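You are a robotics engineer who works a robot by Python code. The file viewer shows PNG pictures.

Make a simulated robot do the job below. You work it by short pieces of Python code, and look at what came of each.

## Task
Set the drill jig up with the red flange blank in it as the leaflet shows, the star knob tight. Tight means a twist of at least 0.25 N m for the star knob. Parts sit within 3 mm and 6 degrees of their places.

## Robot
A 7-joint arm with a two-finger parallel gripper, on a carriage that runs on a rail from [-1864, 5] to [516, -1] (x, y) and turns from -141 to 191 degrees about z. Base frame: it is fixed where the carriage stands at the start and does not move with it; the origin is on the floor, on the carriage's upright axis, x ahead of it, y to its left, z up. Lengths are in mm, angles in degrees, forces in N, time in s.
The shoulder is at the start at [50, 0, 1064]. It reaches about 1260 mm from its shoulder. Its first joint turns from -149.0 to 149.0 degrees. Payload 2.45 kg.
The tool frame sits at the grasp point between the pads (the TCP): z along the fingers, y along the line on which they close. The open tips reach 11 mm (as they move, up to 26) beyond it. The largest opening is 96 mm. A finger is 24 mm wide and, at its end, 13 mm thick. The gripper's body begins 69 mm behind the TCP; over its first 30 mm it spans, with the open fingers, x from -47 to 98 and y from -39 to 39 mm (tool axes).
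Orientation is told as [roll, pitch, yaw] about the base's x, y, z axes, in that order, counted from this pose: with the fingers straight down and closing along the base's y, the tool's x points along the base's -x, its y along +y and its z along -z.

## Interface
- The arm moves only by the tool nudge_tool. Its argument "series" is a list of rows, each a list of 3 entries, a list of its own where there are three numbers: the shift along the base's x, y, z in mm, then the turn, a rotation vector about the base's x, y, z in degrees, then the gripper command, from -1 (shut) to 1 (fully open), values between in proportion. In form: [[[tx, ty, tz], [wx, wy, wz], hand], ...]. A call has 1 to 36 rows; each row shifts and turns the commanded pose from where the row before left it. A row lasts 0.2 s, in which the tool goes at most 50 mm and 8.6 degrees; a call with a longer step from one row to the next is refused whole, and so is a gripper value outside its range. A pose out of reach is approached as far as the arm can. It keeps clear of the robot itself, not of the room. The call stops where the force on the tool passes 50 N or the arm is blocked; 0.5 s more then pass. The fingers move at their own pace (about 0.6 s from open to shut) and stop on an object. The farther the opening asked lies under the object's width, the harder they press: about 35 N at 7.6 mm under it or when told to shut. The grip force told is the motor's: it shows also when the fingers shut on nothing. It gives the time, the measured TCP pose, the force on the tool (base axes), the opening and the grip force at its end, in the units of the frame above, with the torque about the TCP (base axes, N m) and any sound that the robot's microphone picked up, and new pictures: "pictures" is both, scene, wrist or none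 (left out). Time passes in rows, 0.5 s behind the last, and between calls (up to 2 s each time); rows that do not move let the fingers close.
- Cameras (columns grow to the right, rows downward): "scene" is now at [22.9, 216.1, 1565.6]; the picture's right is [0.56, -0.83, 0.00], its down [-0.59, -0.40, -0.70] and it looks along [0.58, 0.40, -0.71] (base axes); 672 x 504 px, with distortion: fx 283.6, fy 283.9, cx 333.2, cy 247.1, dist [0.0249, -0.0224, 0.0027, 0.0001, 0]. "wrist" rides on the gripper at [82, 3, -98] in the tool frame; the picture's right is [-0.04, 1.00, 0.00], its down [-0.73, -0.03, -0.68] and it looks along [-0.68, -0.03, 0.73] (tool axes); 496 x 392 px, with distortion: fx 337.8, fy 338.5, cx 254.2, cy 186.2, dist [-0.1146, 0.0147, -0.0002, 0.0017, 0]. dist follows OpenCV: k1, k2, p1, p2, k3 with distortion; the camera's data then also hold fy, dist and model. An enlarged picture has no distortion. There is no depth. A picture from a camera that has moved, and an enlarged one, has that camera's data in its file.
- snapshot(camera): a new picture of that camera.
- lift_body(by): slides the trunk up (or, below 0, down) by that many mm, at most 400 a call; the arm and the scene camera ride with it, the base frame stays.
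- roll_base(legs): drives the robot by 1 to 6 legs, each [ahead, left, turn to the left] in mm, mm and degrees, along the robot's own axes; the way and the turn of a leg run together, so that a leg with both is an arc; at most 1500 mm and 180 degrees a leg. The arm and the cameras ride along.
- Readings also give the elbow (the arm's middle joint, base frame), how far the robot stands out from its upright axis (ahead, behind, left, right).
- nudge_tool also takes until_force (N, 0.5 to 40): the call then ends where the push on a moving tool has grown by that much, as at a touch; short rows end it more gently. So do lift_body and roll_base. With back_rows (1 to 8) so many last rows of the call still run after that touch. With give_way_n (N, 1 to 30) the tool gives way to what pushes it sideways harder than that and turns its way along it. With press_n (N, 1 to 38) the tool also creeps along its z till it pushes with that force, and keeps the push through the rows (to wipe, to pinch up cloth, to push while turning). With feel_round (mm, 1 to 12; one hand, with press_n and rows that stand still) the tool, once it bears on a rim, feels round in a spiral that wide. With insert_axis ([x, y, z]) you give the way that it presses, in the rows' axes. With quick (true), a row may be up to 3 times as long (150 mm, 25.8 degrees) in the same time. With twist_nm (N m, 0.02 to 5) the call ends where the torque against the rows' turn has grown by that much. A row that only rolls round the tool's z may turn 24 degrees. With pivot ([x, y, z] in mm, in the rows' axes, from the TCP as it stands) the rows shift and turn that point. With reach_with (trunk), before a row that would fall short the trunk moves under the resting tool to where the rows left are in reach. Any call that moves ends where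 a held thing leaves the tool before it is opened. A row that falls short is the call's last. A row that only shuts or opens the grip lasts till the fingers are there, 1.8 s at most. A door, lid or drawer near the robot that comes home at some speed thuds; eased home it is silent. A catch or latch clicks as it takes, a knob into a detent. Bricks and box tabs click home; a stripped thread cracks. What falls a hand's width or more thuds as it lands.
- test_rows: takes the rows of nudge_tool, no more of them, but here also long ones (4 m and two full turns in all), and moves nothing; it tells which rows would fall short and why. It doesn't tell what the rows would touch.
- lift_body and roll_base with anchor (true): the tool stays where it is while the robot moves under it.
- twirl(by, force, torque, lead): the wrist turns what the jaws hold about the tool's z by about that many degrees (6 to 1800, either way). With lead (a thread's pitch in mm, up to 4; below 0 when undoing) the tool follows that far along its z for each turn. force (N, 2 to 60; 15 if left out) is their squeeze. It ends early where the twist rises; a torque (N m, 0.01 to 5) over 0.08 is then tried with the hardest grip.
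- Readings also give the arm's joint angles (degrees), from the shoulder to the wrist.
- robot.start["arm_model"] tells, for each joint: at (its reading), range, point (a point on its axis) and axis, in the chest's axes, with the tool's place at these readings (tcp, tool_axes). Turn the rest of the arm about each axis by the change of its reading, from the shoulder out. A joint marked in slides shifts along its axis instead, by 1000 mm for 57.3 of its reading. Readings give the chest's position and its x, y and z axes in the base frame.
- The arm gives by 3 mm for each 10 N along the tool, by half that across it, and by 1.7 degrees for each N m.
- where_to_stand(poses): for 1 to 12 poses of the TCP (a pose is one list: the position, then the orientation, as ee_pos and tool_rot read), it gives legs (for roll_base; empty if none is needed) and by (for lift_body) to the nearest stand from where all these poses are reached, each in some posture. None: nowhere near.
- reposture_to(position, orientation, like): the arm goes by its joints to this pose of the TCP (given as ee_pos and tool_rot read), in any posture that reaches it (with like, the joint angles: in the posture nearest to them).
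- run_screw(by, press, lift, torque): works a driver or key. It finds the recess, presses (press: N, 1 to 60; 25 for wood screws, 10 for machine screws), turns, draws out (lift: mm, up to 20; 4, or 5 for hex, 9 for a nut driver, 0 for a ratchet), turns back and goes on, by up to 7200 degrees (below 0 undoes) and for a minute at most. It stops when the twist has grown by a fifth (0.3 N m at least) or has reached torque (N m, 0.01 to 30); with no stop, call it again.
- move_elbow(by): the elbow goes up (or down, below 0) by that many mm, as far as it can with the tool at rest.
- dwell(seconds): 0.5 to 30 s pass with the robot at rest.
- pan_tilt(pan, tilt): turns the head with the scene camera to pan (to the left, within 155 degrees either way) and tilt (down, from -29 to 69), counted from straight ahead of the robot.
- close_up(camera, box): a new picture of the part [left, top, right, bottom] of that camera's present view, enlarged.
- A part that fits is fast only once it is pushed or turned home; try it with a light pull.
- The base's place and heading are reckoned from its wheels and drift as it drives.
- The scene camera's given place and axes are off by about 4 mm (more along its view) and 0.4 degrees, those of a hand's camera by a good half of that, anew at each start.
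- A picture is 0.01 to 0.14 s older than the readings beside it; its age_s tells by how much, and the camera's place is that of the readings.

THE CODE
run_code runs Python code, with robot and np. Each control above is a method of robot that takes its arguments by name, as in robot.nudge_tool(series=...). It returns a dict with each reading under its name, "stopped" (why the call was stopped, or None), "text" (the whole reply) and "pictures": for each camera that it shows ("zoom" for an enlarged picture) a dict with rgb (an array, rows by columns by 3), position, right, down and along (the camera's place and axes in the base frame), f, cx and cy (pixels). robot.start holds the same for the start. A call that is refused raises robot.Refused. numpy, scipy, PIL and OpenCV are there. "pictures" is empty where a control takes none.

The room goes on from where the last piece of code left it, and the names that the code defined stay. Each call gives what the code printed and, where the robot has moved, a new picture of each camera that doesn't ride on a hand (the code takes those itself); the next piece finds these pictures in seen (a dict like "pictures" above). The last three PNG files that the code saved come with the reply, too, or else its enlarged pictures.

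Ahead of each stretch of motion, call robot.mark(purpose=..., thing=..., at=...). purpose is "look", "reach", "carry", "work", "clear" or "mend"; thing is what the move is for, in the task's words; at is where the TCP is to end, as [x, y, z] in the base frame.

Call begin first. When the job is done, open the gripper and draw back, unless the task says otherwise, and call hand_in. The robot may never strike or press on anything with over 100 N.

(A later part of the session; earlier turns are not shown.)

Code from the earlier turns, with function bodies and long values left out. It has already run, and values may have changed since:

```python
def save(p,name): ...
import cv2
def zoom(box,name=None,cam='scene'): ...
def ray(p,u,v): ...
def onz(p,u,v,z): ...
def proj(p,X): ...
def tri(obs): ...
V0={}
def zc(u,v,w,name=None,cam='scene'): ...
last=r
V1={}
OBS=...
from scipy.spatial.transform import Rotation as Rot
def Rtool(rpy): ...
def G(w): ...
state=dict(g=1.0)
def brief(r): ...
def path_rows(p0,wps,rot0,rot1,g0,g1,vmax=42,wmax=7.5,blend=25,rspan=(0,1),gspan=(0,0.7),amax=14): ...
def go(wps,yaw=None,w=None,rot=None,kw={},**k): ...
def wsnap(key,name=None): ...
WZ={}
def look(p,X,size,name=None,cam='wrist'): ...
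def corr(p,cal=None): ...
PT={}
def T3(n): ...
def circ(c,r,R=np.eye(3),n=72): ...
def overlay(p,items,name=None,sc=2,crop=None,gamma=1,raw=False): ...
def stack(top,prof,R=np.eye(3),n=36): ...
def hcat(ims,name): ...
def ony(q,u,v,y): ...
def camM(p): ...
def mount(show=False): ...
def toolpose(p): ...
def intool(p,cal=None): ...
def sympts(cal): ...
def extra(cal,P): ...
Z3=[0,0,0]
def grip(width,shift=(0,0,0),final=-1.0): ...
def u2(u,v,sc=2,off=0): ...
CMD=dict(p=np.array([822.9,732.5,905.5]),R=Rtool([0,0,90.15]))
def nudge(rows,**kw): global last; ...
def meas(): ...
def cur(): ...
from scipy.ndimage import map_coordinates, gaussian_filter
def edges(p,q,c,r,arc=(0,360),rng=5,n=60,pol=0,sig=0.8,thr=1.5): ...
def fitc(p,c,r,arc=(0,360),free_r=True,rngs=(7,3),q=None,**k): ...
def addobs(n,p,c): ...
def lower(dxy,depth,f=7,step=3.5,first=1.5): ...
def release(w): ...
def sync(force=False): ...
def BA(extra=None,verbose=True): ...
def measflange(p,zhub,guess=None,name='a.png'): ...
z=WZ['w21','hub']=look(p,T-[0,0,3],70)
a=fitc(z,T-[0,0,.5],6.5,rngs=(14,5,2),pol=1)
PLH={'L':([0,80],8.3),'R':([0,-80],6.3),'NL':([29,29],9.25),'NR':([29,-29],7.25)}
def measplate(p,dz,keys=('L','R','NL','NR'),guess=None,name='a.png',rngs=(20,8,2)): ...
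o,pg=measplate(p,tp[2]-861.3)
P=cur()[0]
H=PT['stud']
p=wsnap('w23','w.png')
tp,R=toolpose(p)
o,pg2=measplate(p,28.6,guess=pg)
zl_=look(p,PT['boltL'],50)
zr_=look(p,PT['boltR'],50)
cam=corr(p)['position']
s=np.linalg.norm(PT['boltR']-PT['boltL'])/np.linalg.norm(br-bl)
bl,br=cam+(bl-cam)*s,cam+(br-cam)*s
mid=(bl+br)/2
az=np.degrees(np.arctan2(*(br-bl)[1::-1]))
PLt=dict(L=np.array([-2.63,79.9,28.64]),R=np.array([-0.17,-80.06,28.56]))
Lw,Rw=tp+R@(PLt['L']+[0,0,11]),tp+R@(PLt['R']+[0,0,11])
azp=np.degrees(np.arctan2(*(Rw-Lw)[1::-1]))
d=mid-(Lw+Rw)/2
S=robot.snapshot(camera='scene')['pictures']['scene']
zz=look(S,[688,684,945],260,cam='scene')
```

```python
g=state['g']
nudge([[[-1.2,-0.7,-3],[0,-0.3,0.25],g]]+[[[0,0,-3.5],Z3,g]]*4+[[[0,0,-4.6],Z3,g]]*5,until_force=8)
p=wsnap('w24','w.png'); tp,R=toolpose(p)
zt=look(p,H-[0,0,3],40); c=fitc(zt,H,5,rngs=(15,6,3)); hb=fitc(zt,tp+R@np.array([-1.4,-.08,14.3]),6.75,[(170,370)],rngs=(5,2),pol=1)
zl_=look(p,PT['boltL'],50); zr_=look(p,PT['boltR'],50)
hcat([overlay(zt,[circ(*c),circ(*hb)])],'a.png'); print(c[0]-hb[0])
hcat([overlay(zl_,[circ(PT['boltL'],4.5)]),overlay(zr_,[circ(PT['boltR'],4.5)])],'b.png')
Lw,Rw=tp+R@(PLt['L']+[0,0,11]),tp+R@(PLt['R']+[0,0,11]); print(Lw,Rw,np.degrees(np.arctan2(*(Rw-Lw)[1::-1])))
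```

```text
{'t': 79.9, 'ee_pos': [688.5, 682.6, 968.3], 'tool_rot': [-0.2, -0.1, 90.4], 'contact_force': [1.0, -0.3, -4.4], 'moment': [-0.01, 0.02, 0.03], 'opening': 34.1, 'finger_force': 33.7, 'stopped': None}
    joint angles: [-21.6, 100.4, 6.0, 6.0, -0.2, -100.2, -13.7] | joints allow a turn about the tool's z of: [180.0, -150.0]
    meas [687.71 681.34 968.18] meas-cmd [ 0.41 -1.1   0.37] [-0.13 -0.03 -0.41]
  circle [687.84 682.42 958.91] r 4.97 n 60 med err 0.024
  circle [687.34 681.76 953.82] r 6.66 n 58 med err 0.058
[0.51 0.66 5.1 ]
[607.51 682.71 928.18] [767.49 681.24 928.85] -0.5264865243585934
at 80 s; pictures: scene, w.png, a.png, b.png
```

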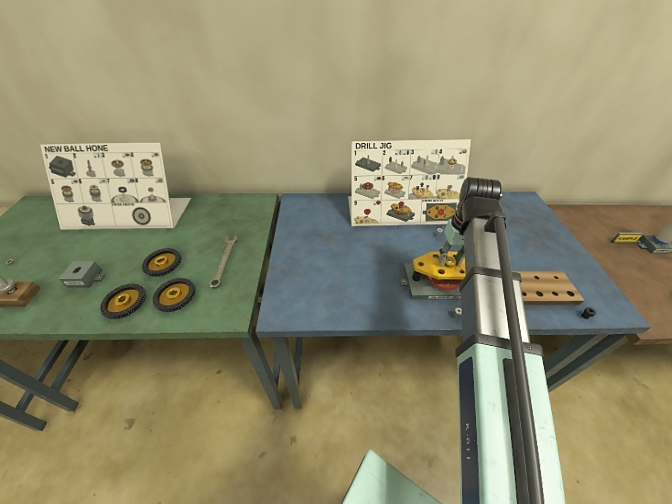

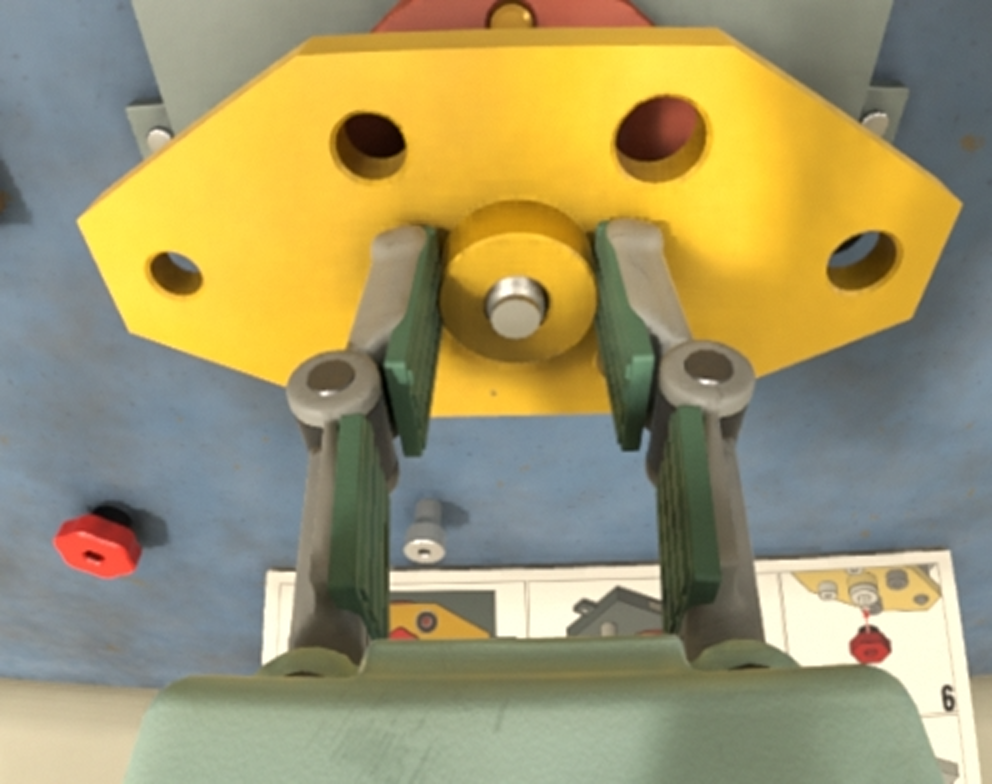

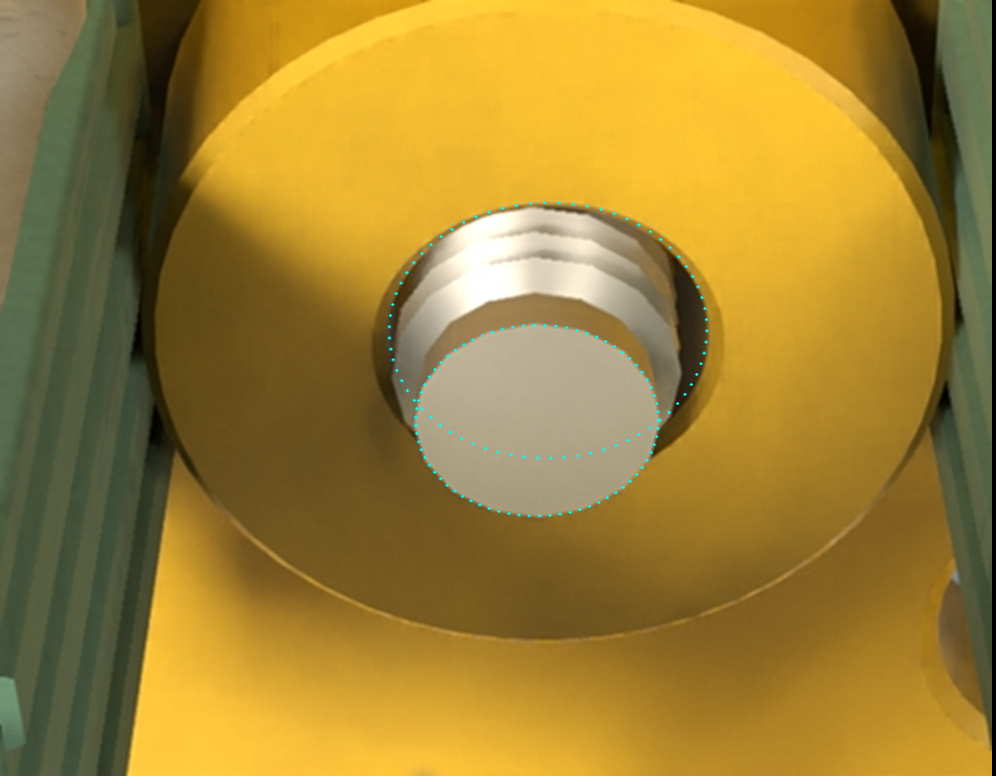

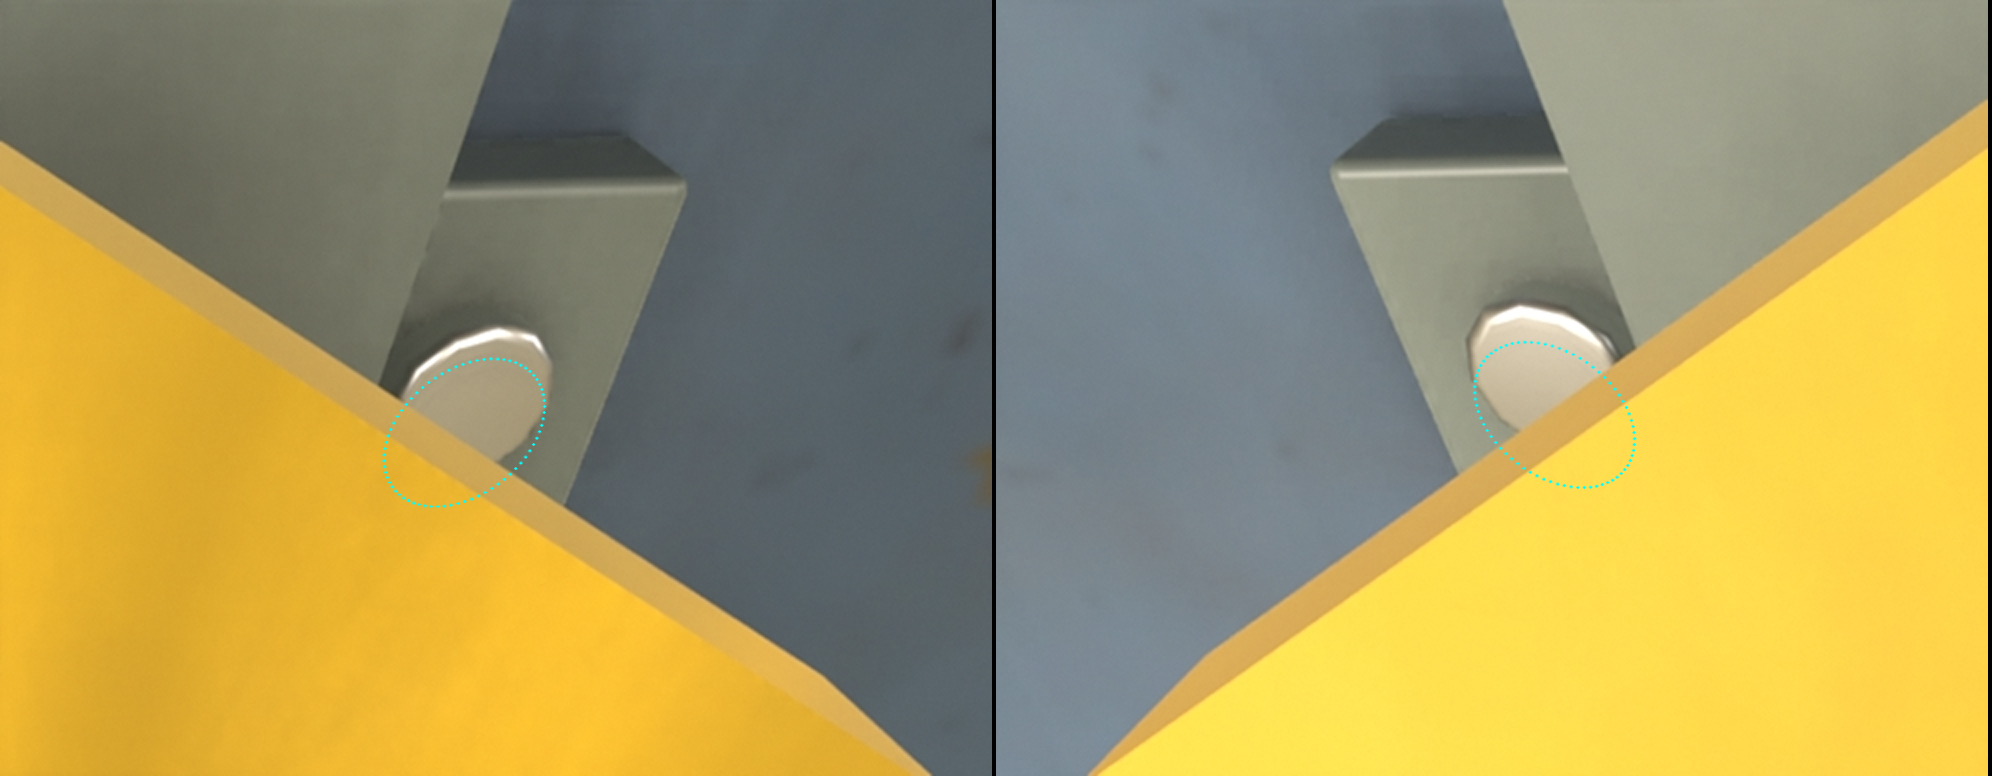

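```python
nudge([[[0.45,0.15,-1.2],[0,0.1,0.3],g]]+[[[0,0,-3],Z3,g]]*5+[[[0,0,-1.2],Z3,g]]*6,until_force=11)
p=wsnap('w25','w.png'); tp,R=toolpose(p)
za=look(p,PT['holeL']+[0,0,50],50); zb=look(p,PT['holeR']+[0,0,50],50); hcat([overlay(za,[]),overlay(zb,[])],'a.png')
```

```text
{'t': 83.0, 'ee_pos': [687.8, 682.7, 951.0], 'tool_rot': [0.1, -0.2, 90.9], 'contact_force': [0.6, 0.3, -3.6], 'moment': [0.02, 0.1, -0.01], 'opening': 34.1, 'finger_force': 34.3, 'stopped': "stopped in row 12: the force on the tool changed by as much as was asked; the commanded pose now lies on the row's line, as far along as the tool got"}
    joint angles: [-21.5, 98.8, 5.9, 5.9, 0.0, -98.7, -14.2] | joints allow a turn about the tool's z of: [180.0, -150.0] | stopped in row 12: the force on the tool changed by as much as was asked; the commanded pose now lies on the row's line, as far along as the tool got
    meas [687.89 682.86 950.51] meas-cmd [-0.04  0.77  5.93] [ 0.07  0.02 -0.09]
at 83 s; pictures: scene, w.png, a.png
```

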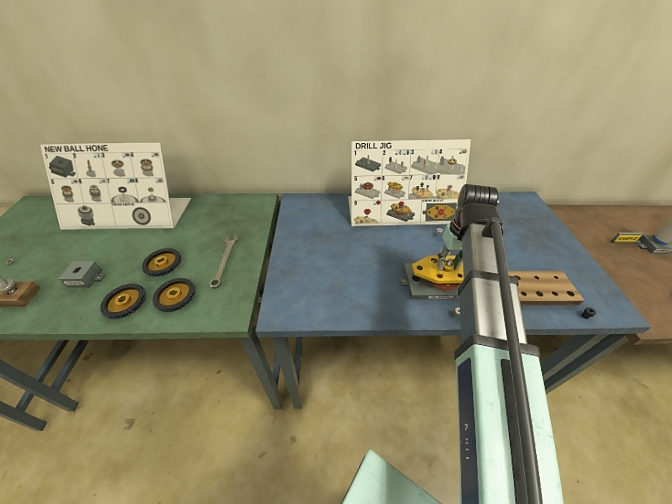

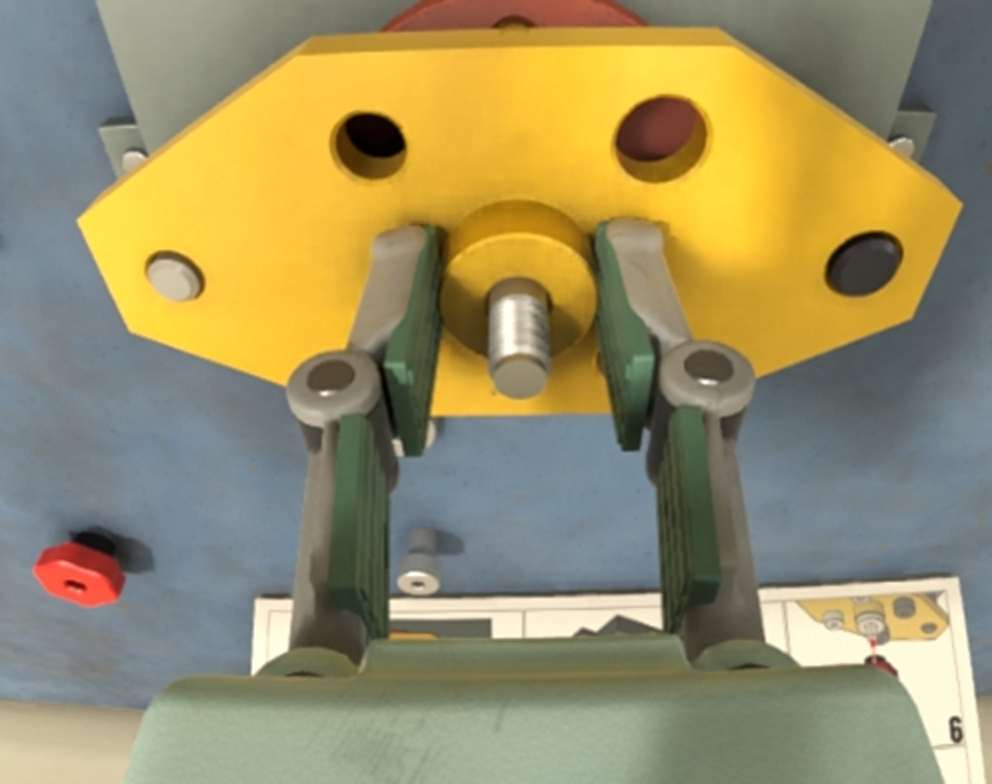

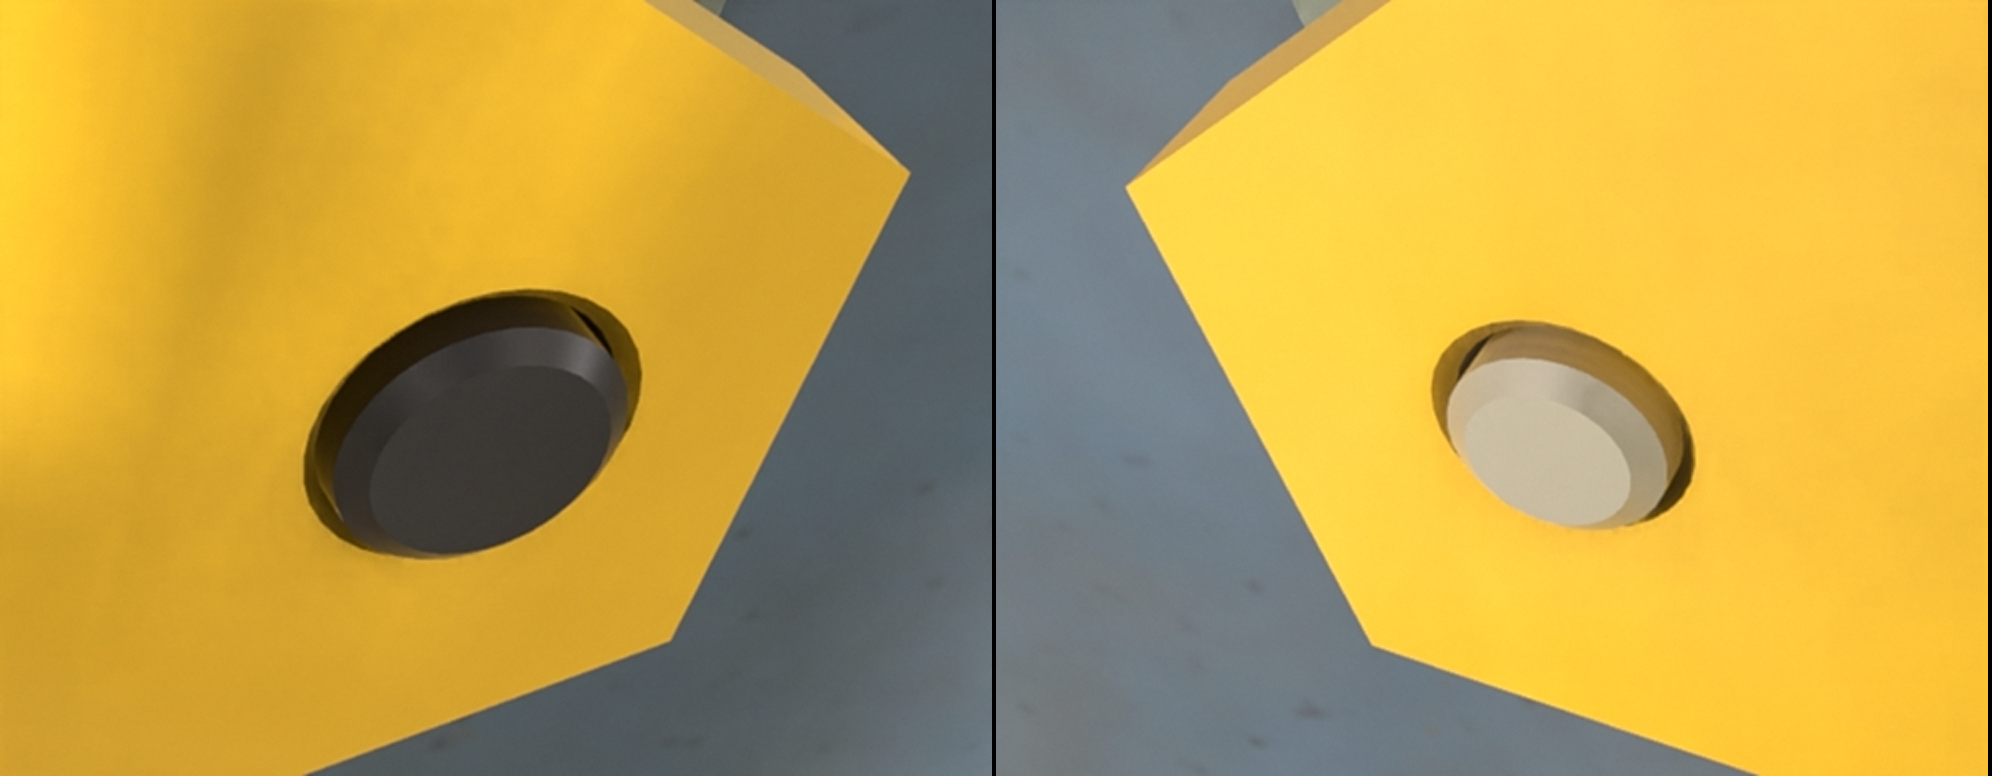

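```python
WZ['w25','knob']=look(p,PT['knob']-[0,0,8],85)
C0=PT['stud'].copy(); ax=Rot.from_euler('z',-0.22,degrees=True).as_matrix()
BH={k:np.r_[C0[:2],922.5]+ax@[sx*29,sy*29,0] for k,(sx,sy) in dict(NL=(-1,-1),NR=(1,-1),FL=(-1,1),FR=(1,1)).items()}
def toolaz(R): return np.degrees(np.arctan2(R[1,0],R[0,0]))
def measbush(p,top,black,name='a.png',extra_items=[],rngs=(26,8,2)):
    tp,R=toolpose(p); az=toolaz(R)
    z=look(p,top-[0,0,14],58)
    a=fitc(z,top-[0,0,.7],5 if black else 3,rngs=rngs,pol=1,thr=.7)
    b=fitc(z,a[0]-[0,0,28],9 if black else 7,(az-55,az+55),rngs=(8,2),free_r=False,thr=.7)
    print('top-tcp',a[0]-tp,'foot-tcp',b[0]-tp)
    if name: hcat([overlay(z,[circ(*a),circ(*b),circ(a[0],12.3 if black else 10.3)]+extra_items,gamma=.6 if black else 1)],name)
    return a[0],b[0],tp,z
P=cur()[0]; T=PT['bb_near']+[0,0,0]; T[2]=880
robot.mark(purpose='clear',thing='yellow drill plate',at=[float(P[0]),float(P[1]),995])
release(44)
robot.mark(purpose='reach',thing='first black bush',at=[float(T[0]),float(T[1]),896])
go([[P[0],P[1],1005],[T[0],T[1],985],[T[0],T[1],897]],yaw=55,blend=[22,35],vmax=34,rspan=(0.2,0.8))
p=wsnap('w26','w.png')
a,b,tp,z=measbush(p,T,True)
```

```text
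{'t': 83.5, 'ee_pos': [687.9, 682.7, 951.1], 'tool_rot': [0.1, -0.2, 90.9], 'contact_force': [-0.4, -0.6, -0.4], 'moment': [-0.03, 0.01, 0.04], 'opening': 43.7, 'finger_force': 0.1, 'stopped': None}
    mean force: [0.01, 0.39, -0.88] | joint angles: [-21.5, 98.8, 5.9, 5.9, 0.0, -98.7, -14.2] | joints allow a turn about the tool's z of: [180.0, -150.0]
    meas [687.98 682.87 950.55] meas-cmd [0.06 0.43 0.04] [ 0.06  0.03 -0.07]
{'t': 86.3, 'ee_pos': [741.7, 576.7, 896.4], 'tool_rot': [0.3, -0.3, 55.0], 'contact_force': [-0.9, 0.1, 0.9], 'moment': [-0.04, 0.01, -0.02], 'opening': 43.7, 'finger_force': 0.0, 'stopped': None}
    joint angles: [-13.7, 94.7, 3.3, 3.3, 0.2, -94.5, 13.9] | joints allow a turn about the tool's z of: [150.0, -180.0]
    meas [741.71 577.24 896.44] meas-cmd [-0.66 -0.46 -0.56] [0.35 0.15 0.04]
  circle [743.29 579.49 879.3 ] r 5.49 n 54 med err 0.056
  circle [742.71 578.69 851.3 ] r 9.00 n 60 med err 0.020
top-tcp [  1.58   1.96 -17.15] foot-tcp [  1.     1.15 -45.15]
at 86 s; pictures: scene, w.png, a.png
```

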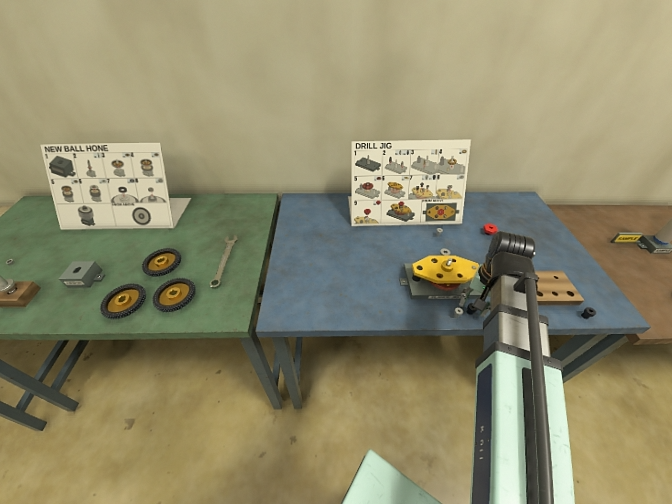

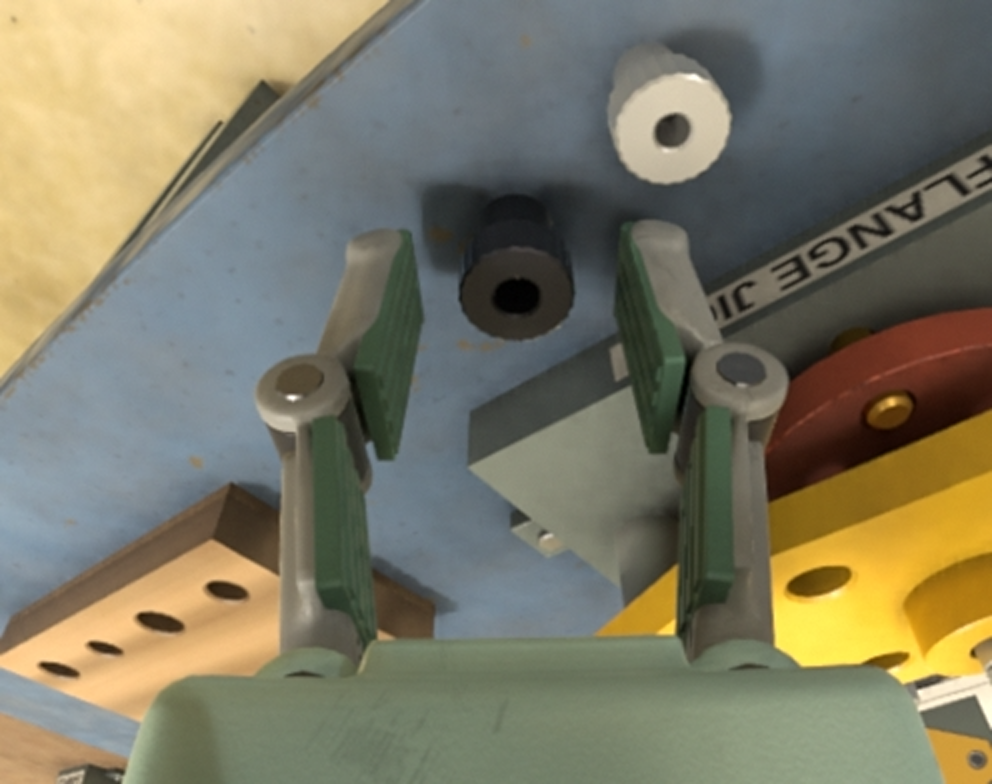

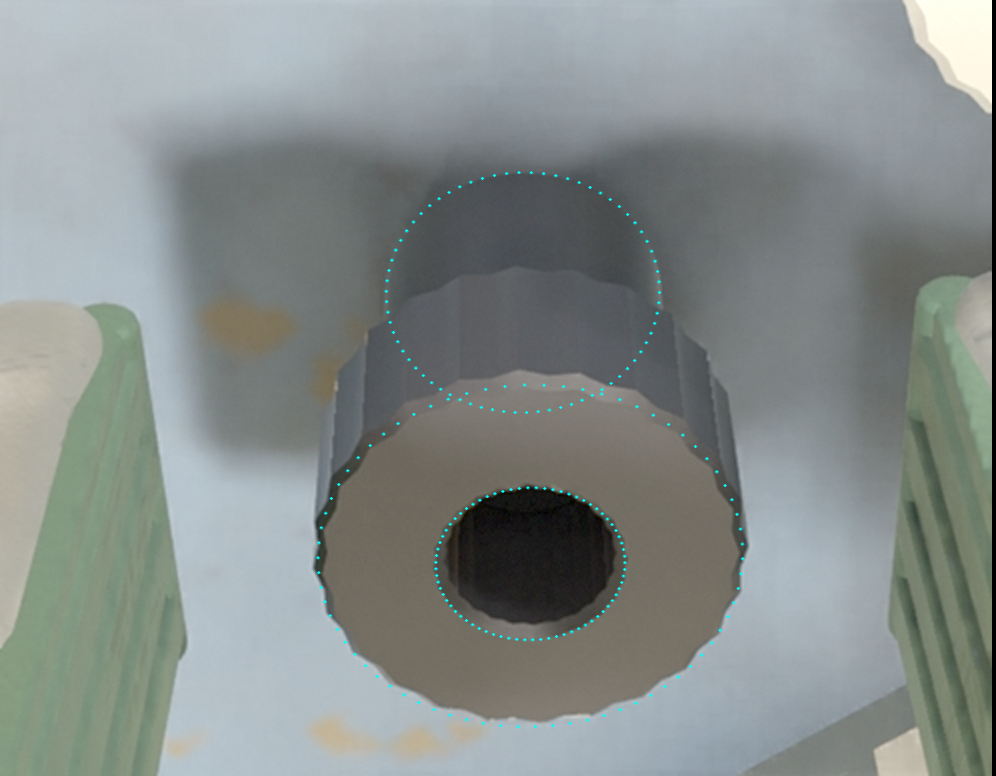

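```python
zz=look(p,PT['sb_near'],40); c=fitc(zz,np.r_[PT['sb_near'][:2],879.3],3,rngs=(26,8,2),pol=1); addobs('sb_near',zz,c[0]+[0,0,.7]); hcat([overlay(zz,[circ(*c),circ(c[0],10.3)],sc=1)],'b.png'); SBN=c[0]
def measplace(p,hole,black,dzfoot,name='a.png'):
    tp,R=toolpose(p); az=toolaz(R); r=9 if black else 7
    z=look(p,hole+[0,0,10],52)
    h=fitc(z,hole-[0,0,1],r+.25,(az-60,az+60),rngs=(16,6,2),free_r=False,pol=1)
    f=fitc(z,tp+R@[0,0,dzfoot],r,(az-55,az+55),rngs=(9,3,2),free_r=False,thr=.5)
    hcat([overlay(z,[circ(*h),circ(*f)],gamma=.6 if black else 1)],name); print('hole-foot',h[0]-f[0],'foot in tool',R.T@(f[0]-tp))
    return h[0]-f[0]
grip(25,(1.0,1.1,-0.5))
p=wsnap('w27'); a,b,tp,z=measbush(p,np.r_[toolpose(p)[0][:2],880],True,name=None); zg=0.5*(tp[2]+cur()[0][2])
P=cur()[0]; H=BH['NL']
if abs(last['opening']-25)<2.5:
    robot.mark(purpose='carry',thing='first black bush',at=[float(H[0]),float(H[1]),950.5])
    go([[P[0],P[1],1003],[H[0],H[1],1003],[H[0],H[1],zg+72.5+4]],yaw=55,blend=[28,20],vmax=34)
    p=wsnap('w28','w.png'); d=measplace(p,H,True,zg-851.2)
```

```text
circle [698.47 566.16 879.3 ] r 3.22 n 60 med err 0.023
{'t': 87.9, 'ee_pos': [741.5, 578.5, 895.5], 'tool_rot': [0.3, -0.3, 55.0], 'contact_force': [0.2, 0.6, -0.5], 'moment': [0.02, 0.03, 0.0], 'opening': 23.7, 'finger_force': 34.1, 'stopped': None}
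    mean force: [-0.06, -0.11, -0.13] | joint angles: [-13.7, 94.7, 3.4, 3.4, 0.2, -94.5, 13.8] | joints allow a turn about the tool's z of: [150.0, -180.0]
    meas [742.45 577.83 895.24] meas-cmd [-0.62 -0.76 -1.  ] [ 0.16  0.17 -0.11]
  circle [742.83 577.44 879.3 ] r 5.43 n 54 med err 0.058
  circle [742.5  576.82 851.3 ] r 9.00 n 60 med err 0.049
top-tcp [ -0.13  -0.03 -15.8 ] foot-tcp [ -0.47  -0.66 -43.8 ]
{'t': 90.5, 'ee_pos': [660.1, 654.0, 971.3], 'tool_rot': [0.0, 0.1, 55.0], 'contact_force': [-0.6, 0.0, -1.5], 'moment': [0.0, 0.01, -0.03], 'opening': 23.7, 'finger_force': 33.7, 'stopped': None}
    joint angles: [-23.3, 101.1, 5.1, 5.1, 0.1, -101.2, 23.5] | joints allow a turn about the tool's z of: [140.0, -190.0]
    meas [660.19 653.9  970.61] meas-cmd [ 1.28 -1.12 -1.34] [-0.21  0.12 -0.11]
  circle [658.25 653.19 921.5 ] r 9.25 n 60 med err 0.053
  circle [659.95 653.08 925.99] r 9.00 n 60 med err 0.001
hole-foot [-1.7   0.11 -4.49] foot in tool [ 0.61 -0.19 44.25]
at 90 s; pictures: scene, b.png, w.png, a.png
```

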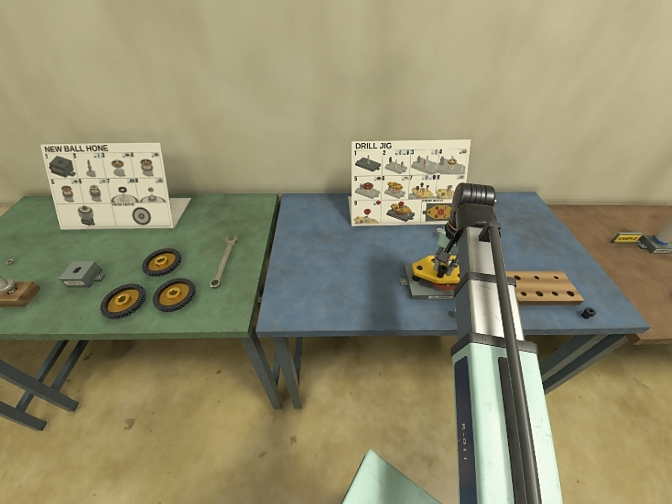

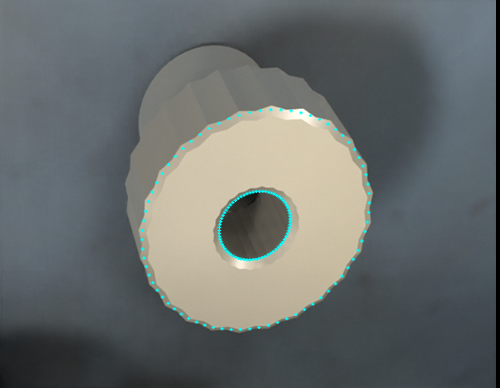

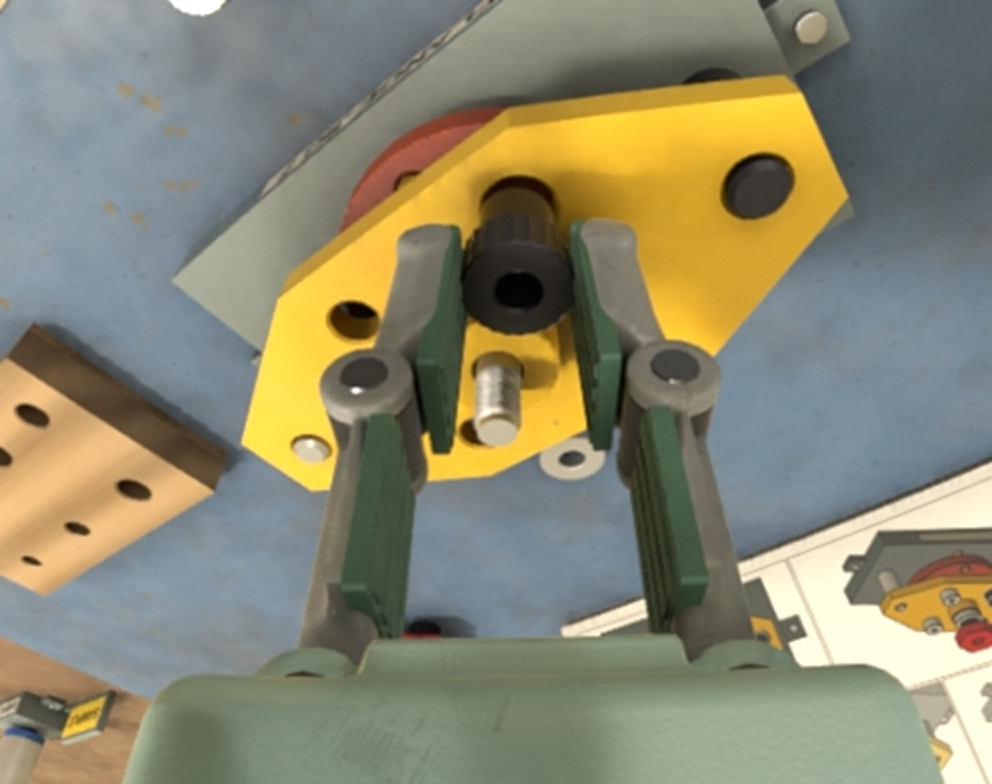

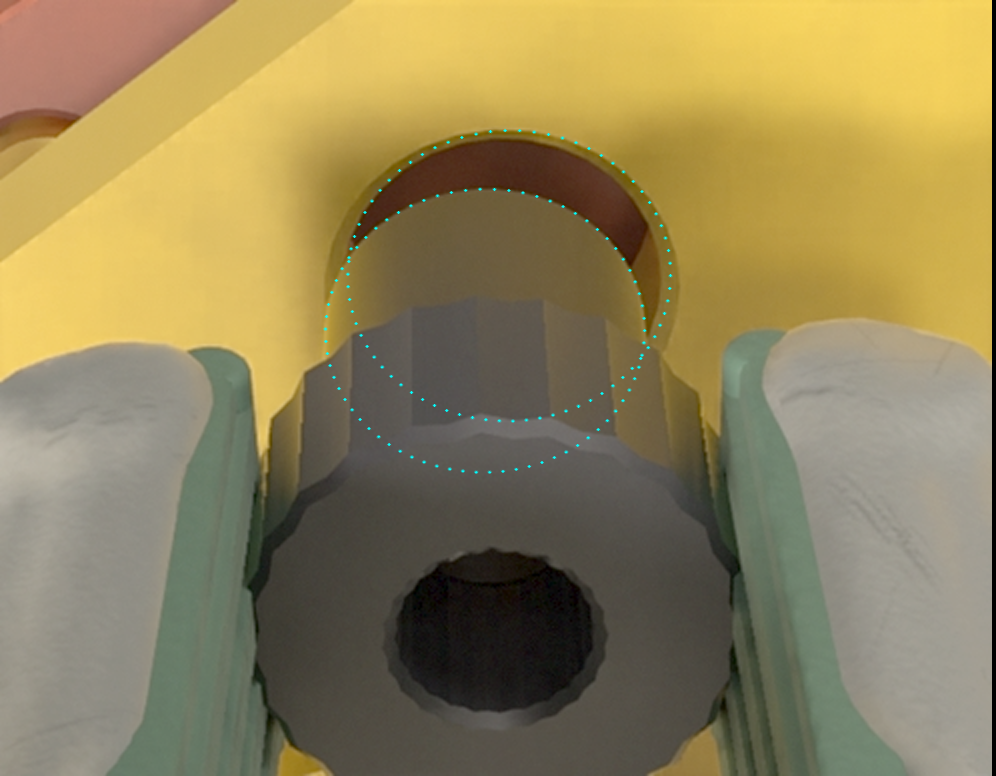

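```python
from scipy.optimize import minimize
def fitm(p,c0,circs,search=2.5,q=None,n=50):
    q=q or corr(p); im=255*(np.asarray(p['rgb'])/255.)**0.7
    gx=gaussian_filter(im,(1,1,0),order=(0,1,0)); gy=gaussian_filter(im,(1,1,0),order=(1,0,0))
    X=[];Tg=[]
    for dz,r,arc in circs:
        for a,b in np.reshape(arc,(-1,2)):
            t=np.radians(np.linspace(a,b,n)); X.append(np.stack([r*np.cos(t),r*np.sin(t),dz+0*t],1)); Tg.append(np.stack([-np.sin(t),np.cos(t),0*t],1))
    X=np.concatenate(X)+c0; Tg=np.concatenate(Tg); tg=proj(q,X+Tg*.01)-proj(q,X); nr=np.stack([tg[:,1],-tg[:,0]],1); nr/=np.linalg.norm(nr,axis=1)[:,None]
    def sc(d):
        uv=proj(q,X+[d[0],d[1],0]).astype(np.float32); a=cv2.remap(gx.astype(np.float32),uv[None,:,0],uv[None,:,1],cv2.INTER_LINEAR)[0]; b=cv2.remap(gy.astype(np.float32),uv[None,:,0],uv[None,:,1],cv2.INTER_LINEAR)[0]
        return -np.sqrt(np.linalg.norm(a*nr[:,:1]+b*nr[:,1:],axis=1)).mean()
    gs=np.arange(-search,search+.01,.1); best=min(((sc((x,y)),x,y) for x in gs for y in gs))
    s=minimize(sc,best[1:],method='Nelder-Mead',options=dict(xatol=.005,initial_simplex=np.array(best[1:])+[[0,0],[.05,0],[0,.05]]))
    c=np.array(c0)+[*s.x,0]; print('  fit',c,'score %.2f'%-s.fun)
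    return c,[circ(c+[0,0,dz],r) for dz,r,_ in circs]
def measplace(p,hole,black,dzfoot,name='a.png'):
    tp,R=toolpose(p); az=toolaz(R); r=9 if black else 7
    z=look(p,hole+[0,0,12],54)
    h,i1=fitm(z,hole,[(-.8,r+.23,(az-55,az+55)),(0,r+1.03,(az-85,az+85))],search=3)
    f,i2=fitm(z,tp+R@[0,0,dzfoot],[(0,r-.03,(az-70,az+70))],search=1.8)
    t,i3=fitm(z,tp+R@[0,0,dzfoot-28.8],[(0,5.45 if black else 3.85,(az+100,az+260)),(-.6,4.9 if black else 3.22,(0,360))],search=1.8)
    hcat([overlay(z,i1+i2+i3,gamma=.6 if black else 1)],name); print('hole-foot',h-f,'foot in tool',R.T@(f-tp),'top in tool',R.T@(t-tp))
    return h-f
d=measplace(p,H,True,zg-851.2)
```

```text
fit [658.77 653.19 922.5 ] score 4.55
  fit [659.92 653.05 925.99] score 4.82
  fit [659.91 653.4  954.79] score 3.77
hole-foot [-1.15  0.14 -3.49] foot in tool [ 0.65 -0.18 44.25] top in tool [ 0.49  0.01 15.45]
at 90 s; pictures: a.png
```

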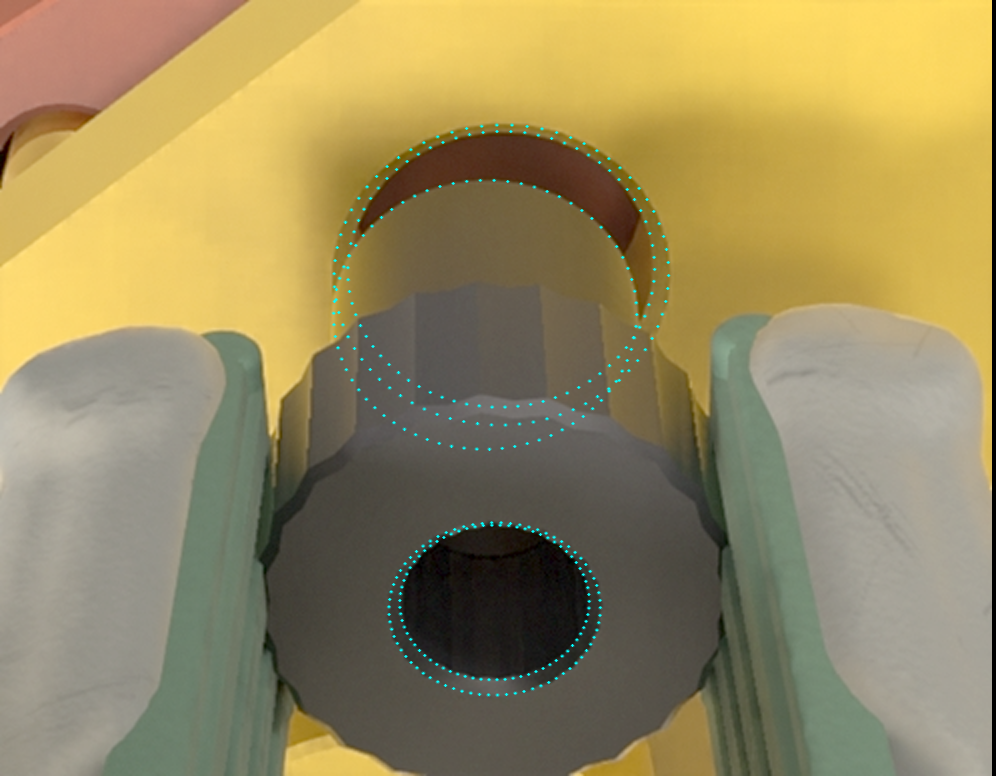

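```python
lower(d[:2],20.5,f=8,step=3.2,first=1.0)
p=wsnap('w29','w.png')
```

```text
{'t': 93.1, 'ee_pos': [657.0, 655.6, 948.7], 'tool_rot': [0.0, 0.0, 55.0], 'contact_force': [2.6, -0.5, 4.8], 'moment': [0.04, 0.01, -0.02], 'opening': 23.2, 'finger_force': 32.2, 'stopped': None}
    joint angles: [-23.6, 99.2, 5.0, 5.0, 0.0, -99.2, 23.7] | joints allow a turn about the tool's z of: [140.0, -190.0]
    meas [657.71 655.19 949.68] meas-cmd [-0.63  0.54  2.83] [-0.07 -0.01  0.02]
at 93 s; pictures: scene, w.png
```

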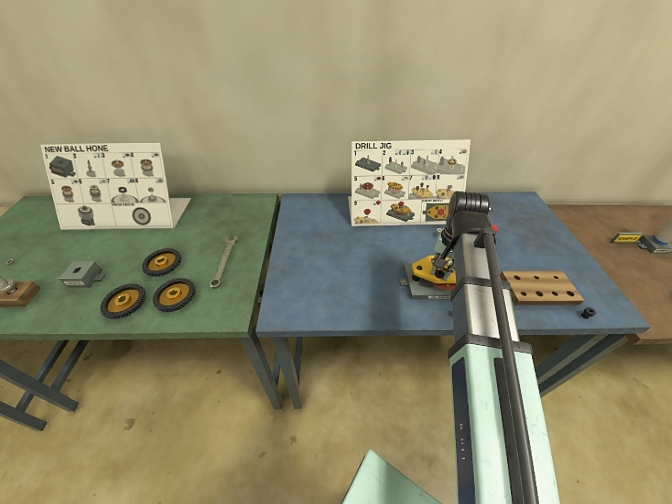

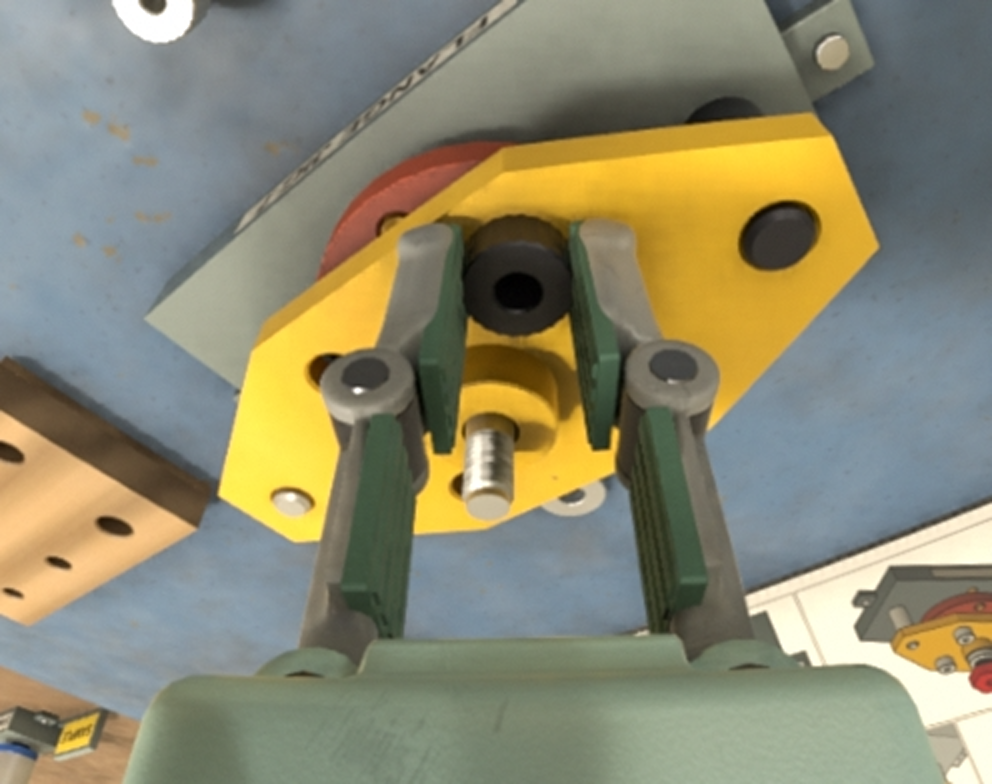

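```python
def measbush(p,top,black,name='a.png'):
    tp,R=toolpose(p); az=toolaz(R); r=9 if black else 7
    z=look(p,top-[0,0,14],58)
    t,i=fitm(z,top,[(0,5.45 if black else 3.85,(az+100,az+260)),(-.6,4.9 if black else 3.22,(0,360))],search=4)
    f,i2=fitm(z,t-[0,0,28.8],[(0,r-.03,(az-70,az+70))],search=1)
    print('top-tcp',t-tp,'foot-tcp',f-tp)
    if name: hcat([overlay(z,i+i2,gamma=.6 if black else 1)],name)
    return (t+f)/2-tp
P=cur()[0]; T=np.array([698.3,565.5,880])
robot.mark(purpose='clear',thing='first black bush',at=[float(P[0]),float(P[1]),985])
release(38); CMD['p'][2]=948; P=cur()[0]
robot.mark(purpose='reach',thing='first silver bush',at=[float(T[0]),float(T[1]),896])
go([[P[0],P[1],995],[T[0],T[1],985],[T[0],T[1],897]],yaw=95,blend=[22,35],vmax=34,rspan=(0.2,0.9))
p=wsnap('w30','w.png'); d=measbush(p,T,False)
```

```text
{'t': 94.3, 'ee_pos': [657.1, 655.6, 948.7], 'tool_rot': [0.0, 0.1, 55.0], 'contact_force': [-0.4, -0.6, 0.1], 'moment': [-0.02, 0.01, 0.0], 'opening': 37.9, 'finger_force': 0.0, 'stopped': None}
    mean force: [0.33, 0.23, 0.28] | joint angles: [-23.5, 99.2, 5.0, 5.0, 0.1, -99.3, 23.7] | joints allow a turn about the tool's z of: [140.0, -190.0]
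    meas [657.81 655.23 949.73] meas-cmd [-0.24  0.34  0.05] [-0.08  0.09  0.04]
{'t': 96.9, 'ee_pos': [699.0, 564.2, 898.1], 'tool_rot': [0.1, -0.2, 95.1], 'contact_force': [0.3, -0.1, -0.6], 'moment': [0.01, 0.02, 0.01], 'opening': 37.9, 'finger_force': 0.0, 'stopped': None}
    joint angles: [-17.4, 95.2, 2.6, 2.6, 0.1, -95.0, -22.6] | joints allow a turn about the tool's z of: [190.0, -150.0]
    meas [699.34 564.89 898.89] meas-cmd [ 1.04 -0.61  1.89] [0.23 0.02 0.15]
  fit [698.14 565.68 880.  ] score 4.74
  fit [698.19 565.34 851.2 ] score 5.36
top-tcp [ -1.38   0.42 -19.31] foot-tcp [ -1.33   0.07 -48.11]
at 97 s; pictures: scene, w.png, a.png
```

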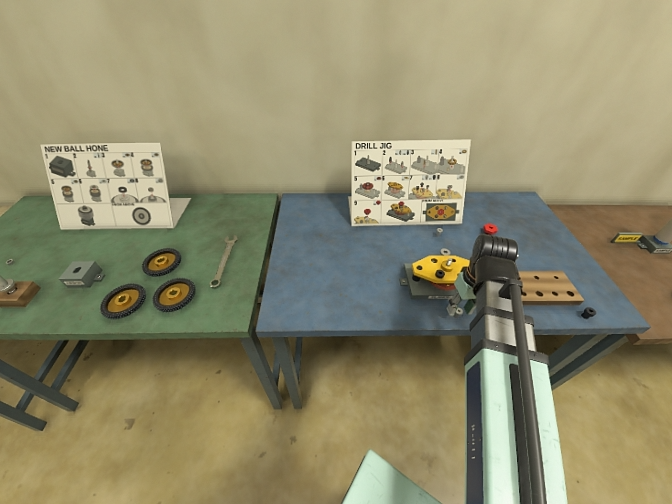

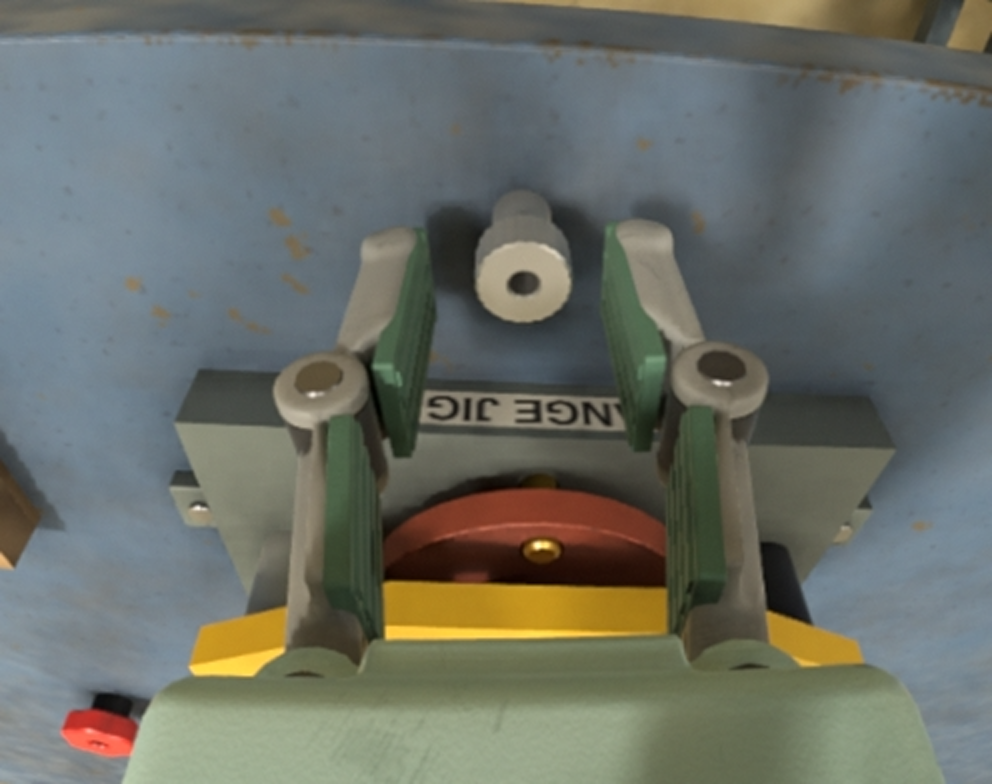

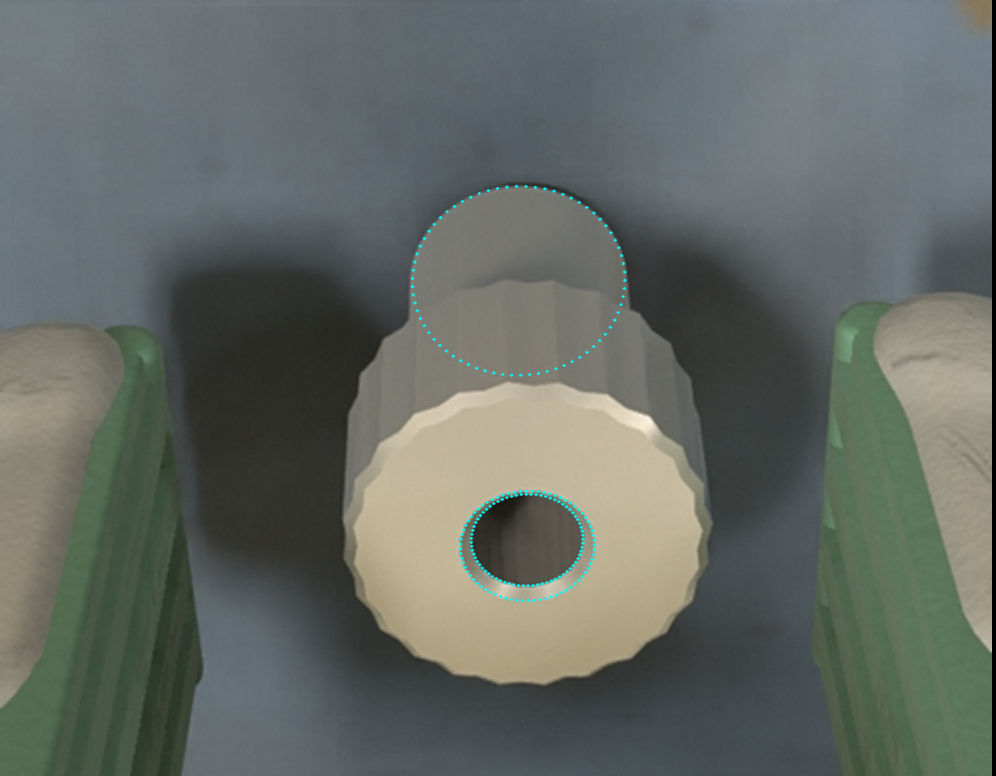

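```python
CMD['p'][2]=898.8
grip(21,(d[0],d[1],-2.8))
P=cur()[0]; zg=P[2]; H=BH['NR']
if abs(last['opening']-21)<2.5:
    robot.mark(purpose='carry',thing='first silver bush',at=[float(H[0]),float(H[1]),950.5])
    go([[P[0],P[1],1003],[H[0],H[1],1003],[H[0],H[1],zg+72.5+4.5]],yaw=122,blend=[28,20],vmax=34,rspan=(0.1,0.85))
    p=wsnap('w31','w.png'); d=measplace(p,H,False,zg-851.2)
```

```text
{'t': 97.9, 'ee_pos': [696.0, 564.8, 894.9], 'tool_rot': [-0.2, -0.3, 95.2], 'contact_force': [1.3, -0.3, 2.8], 'moment': [0.01, -0.06, 0.0], 'opening': 20.8, 'finger_force': 34.2, 'stopped': None}
    mean force: [1.54, -0.02, 3.58] | joint angles: [-17.7, 94.9, 2.6, 2.6, -0.1, -94.6, -22.3] | joints allow a turn about the tool's z of: [190.0, -150.0]
    meas [697.24 565.35 894.75] meas-cmd [-0.17 -0.12 -1.25] [ 0.22 -0.21  0.16]
{'t': 100.4, 'ee_pos': [716.9, 655.1, 971.5], 'tool_rot': [0.0, 0.1, 122.0], 'contact_force': [0.5, -0.2, 0.2], 'moment': [0.0, -0.03, -0.01], 'opening': 20.8, 'finger_force': 33.8, 'stopped': None}
    joint angles: [-18.4, 100.9, 5.5, 5.5, -0.1, -100.9, -48.4] | joints allow a turn about the tool's z of: [220.0, -120.0]
    meas [717.13 655.26 971.26] meas-cmd [ 0.22  0.47 -1.18] [-0.14 -0.11  0.  ]
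  fit [716.17 657.29 922.5 ] score 5.40
  fit [717.76 654.68 926.89] score 8.13
  fit [717.57 654.93 955.69] score 4.81
hole-foot [-1.59  2.61 -4.39] foot in tool [ 0.7  -0.06 44.24] top in tool [ 0.48 -0.03 15.44]
at 100 s; pictures: scene, w.png, a.png
```

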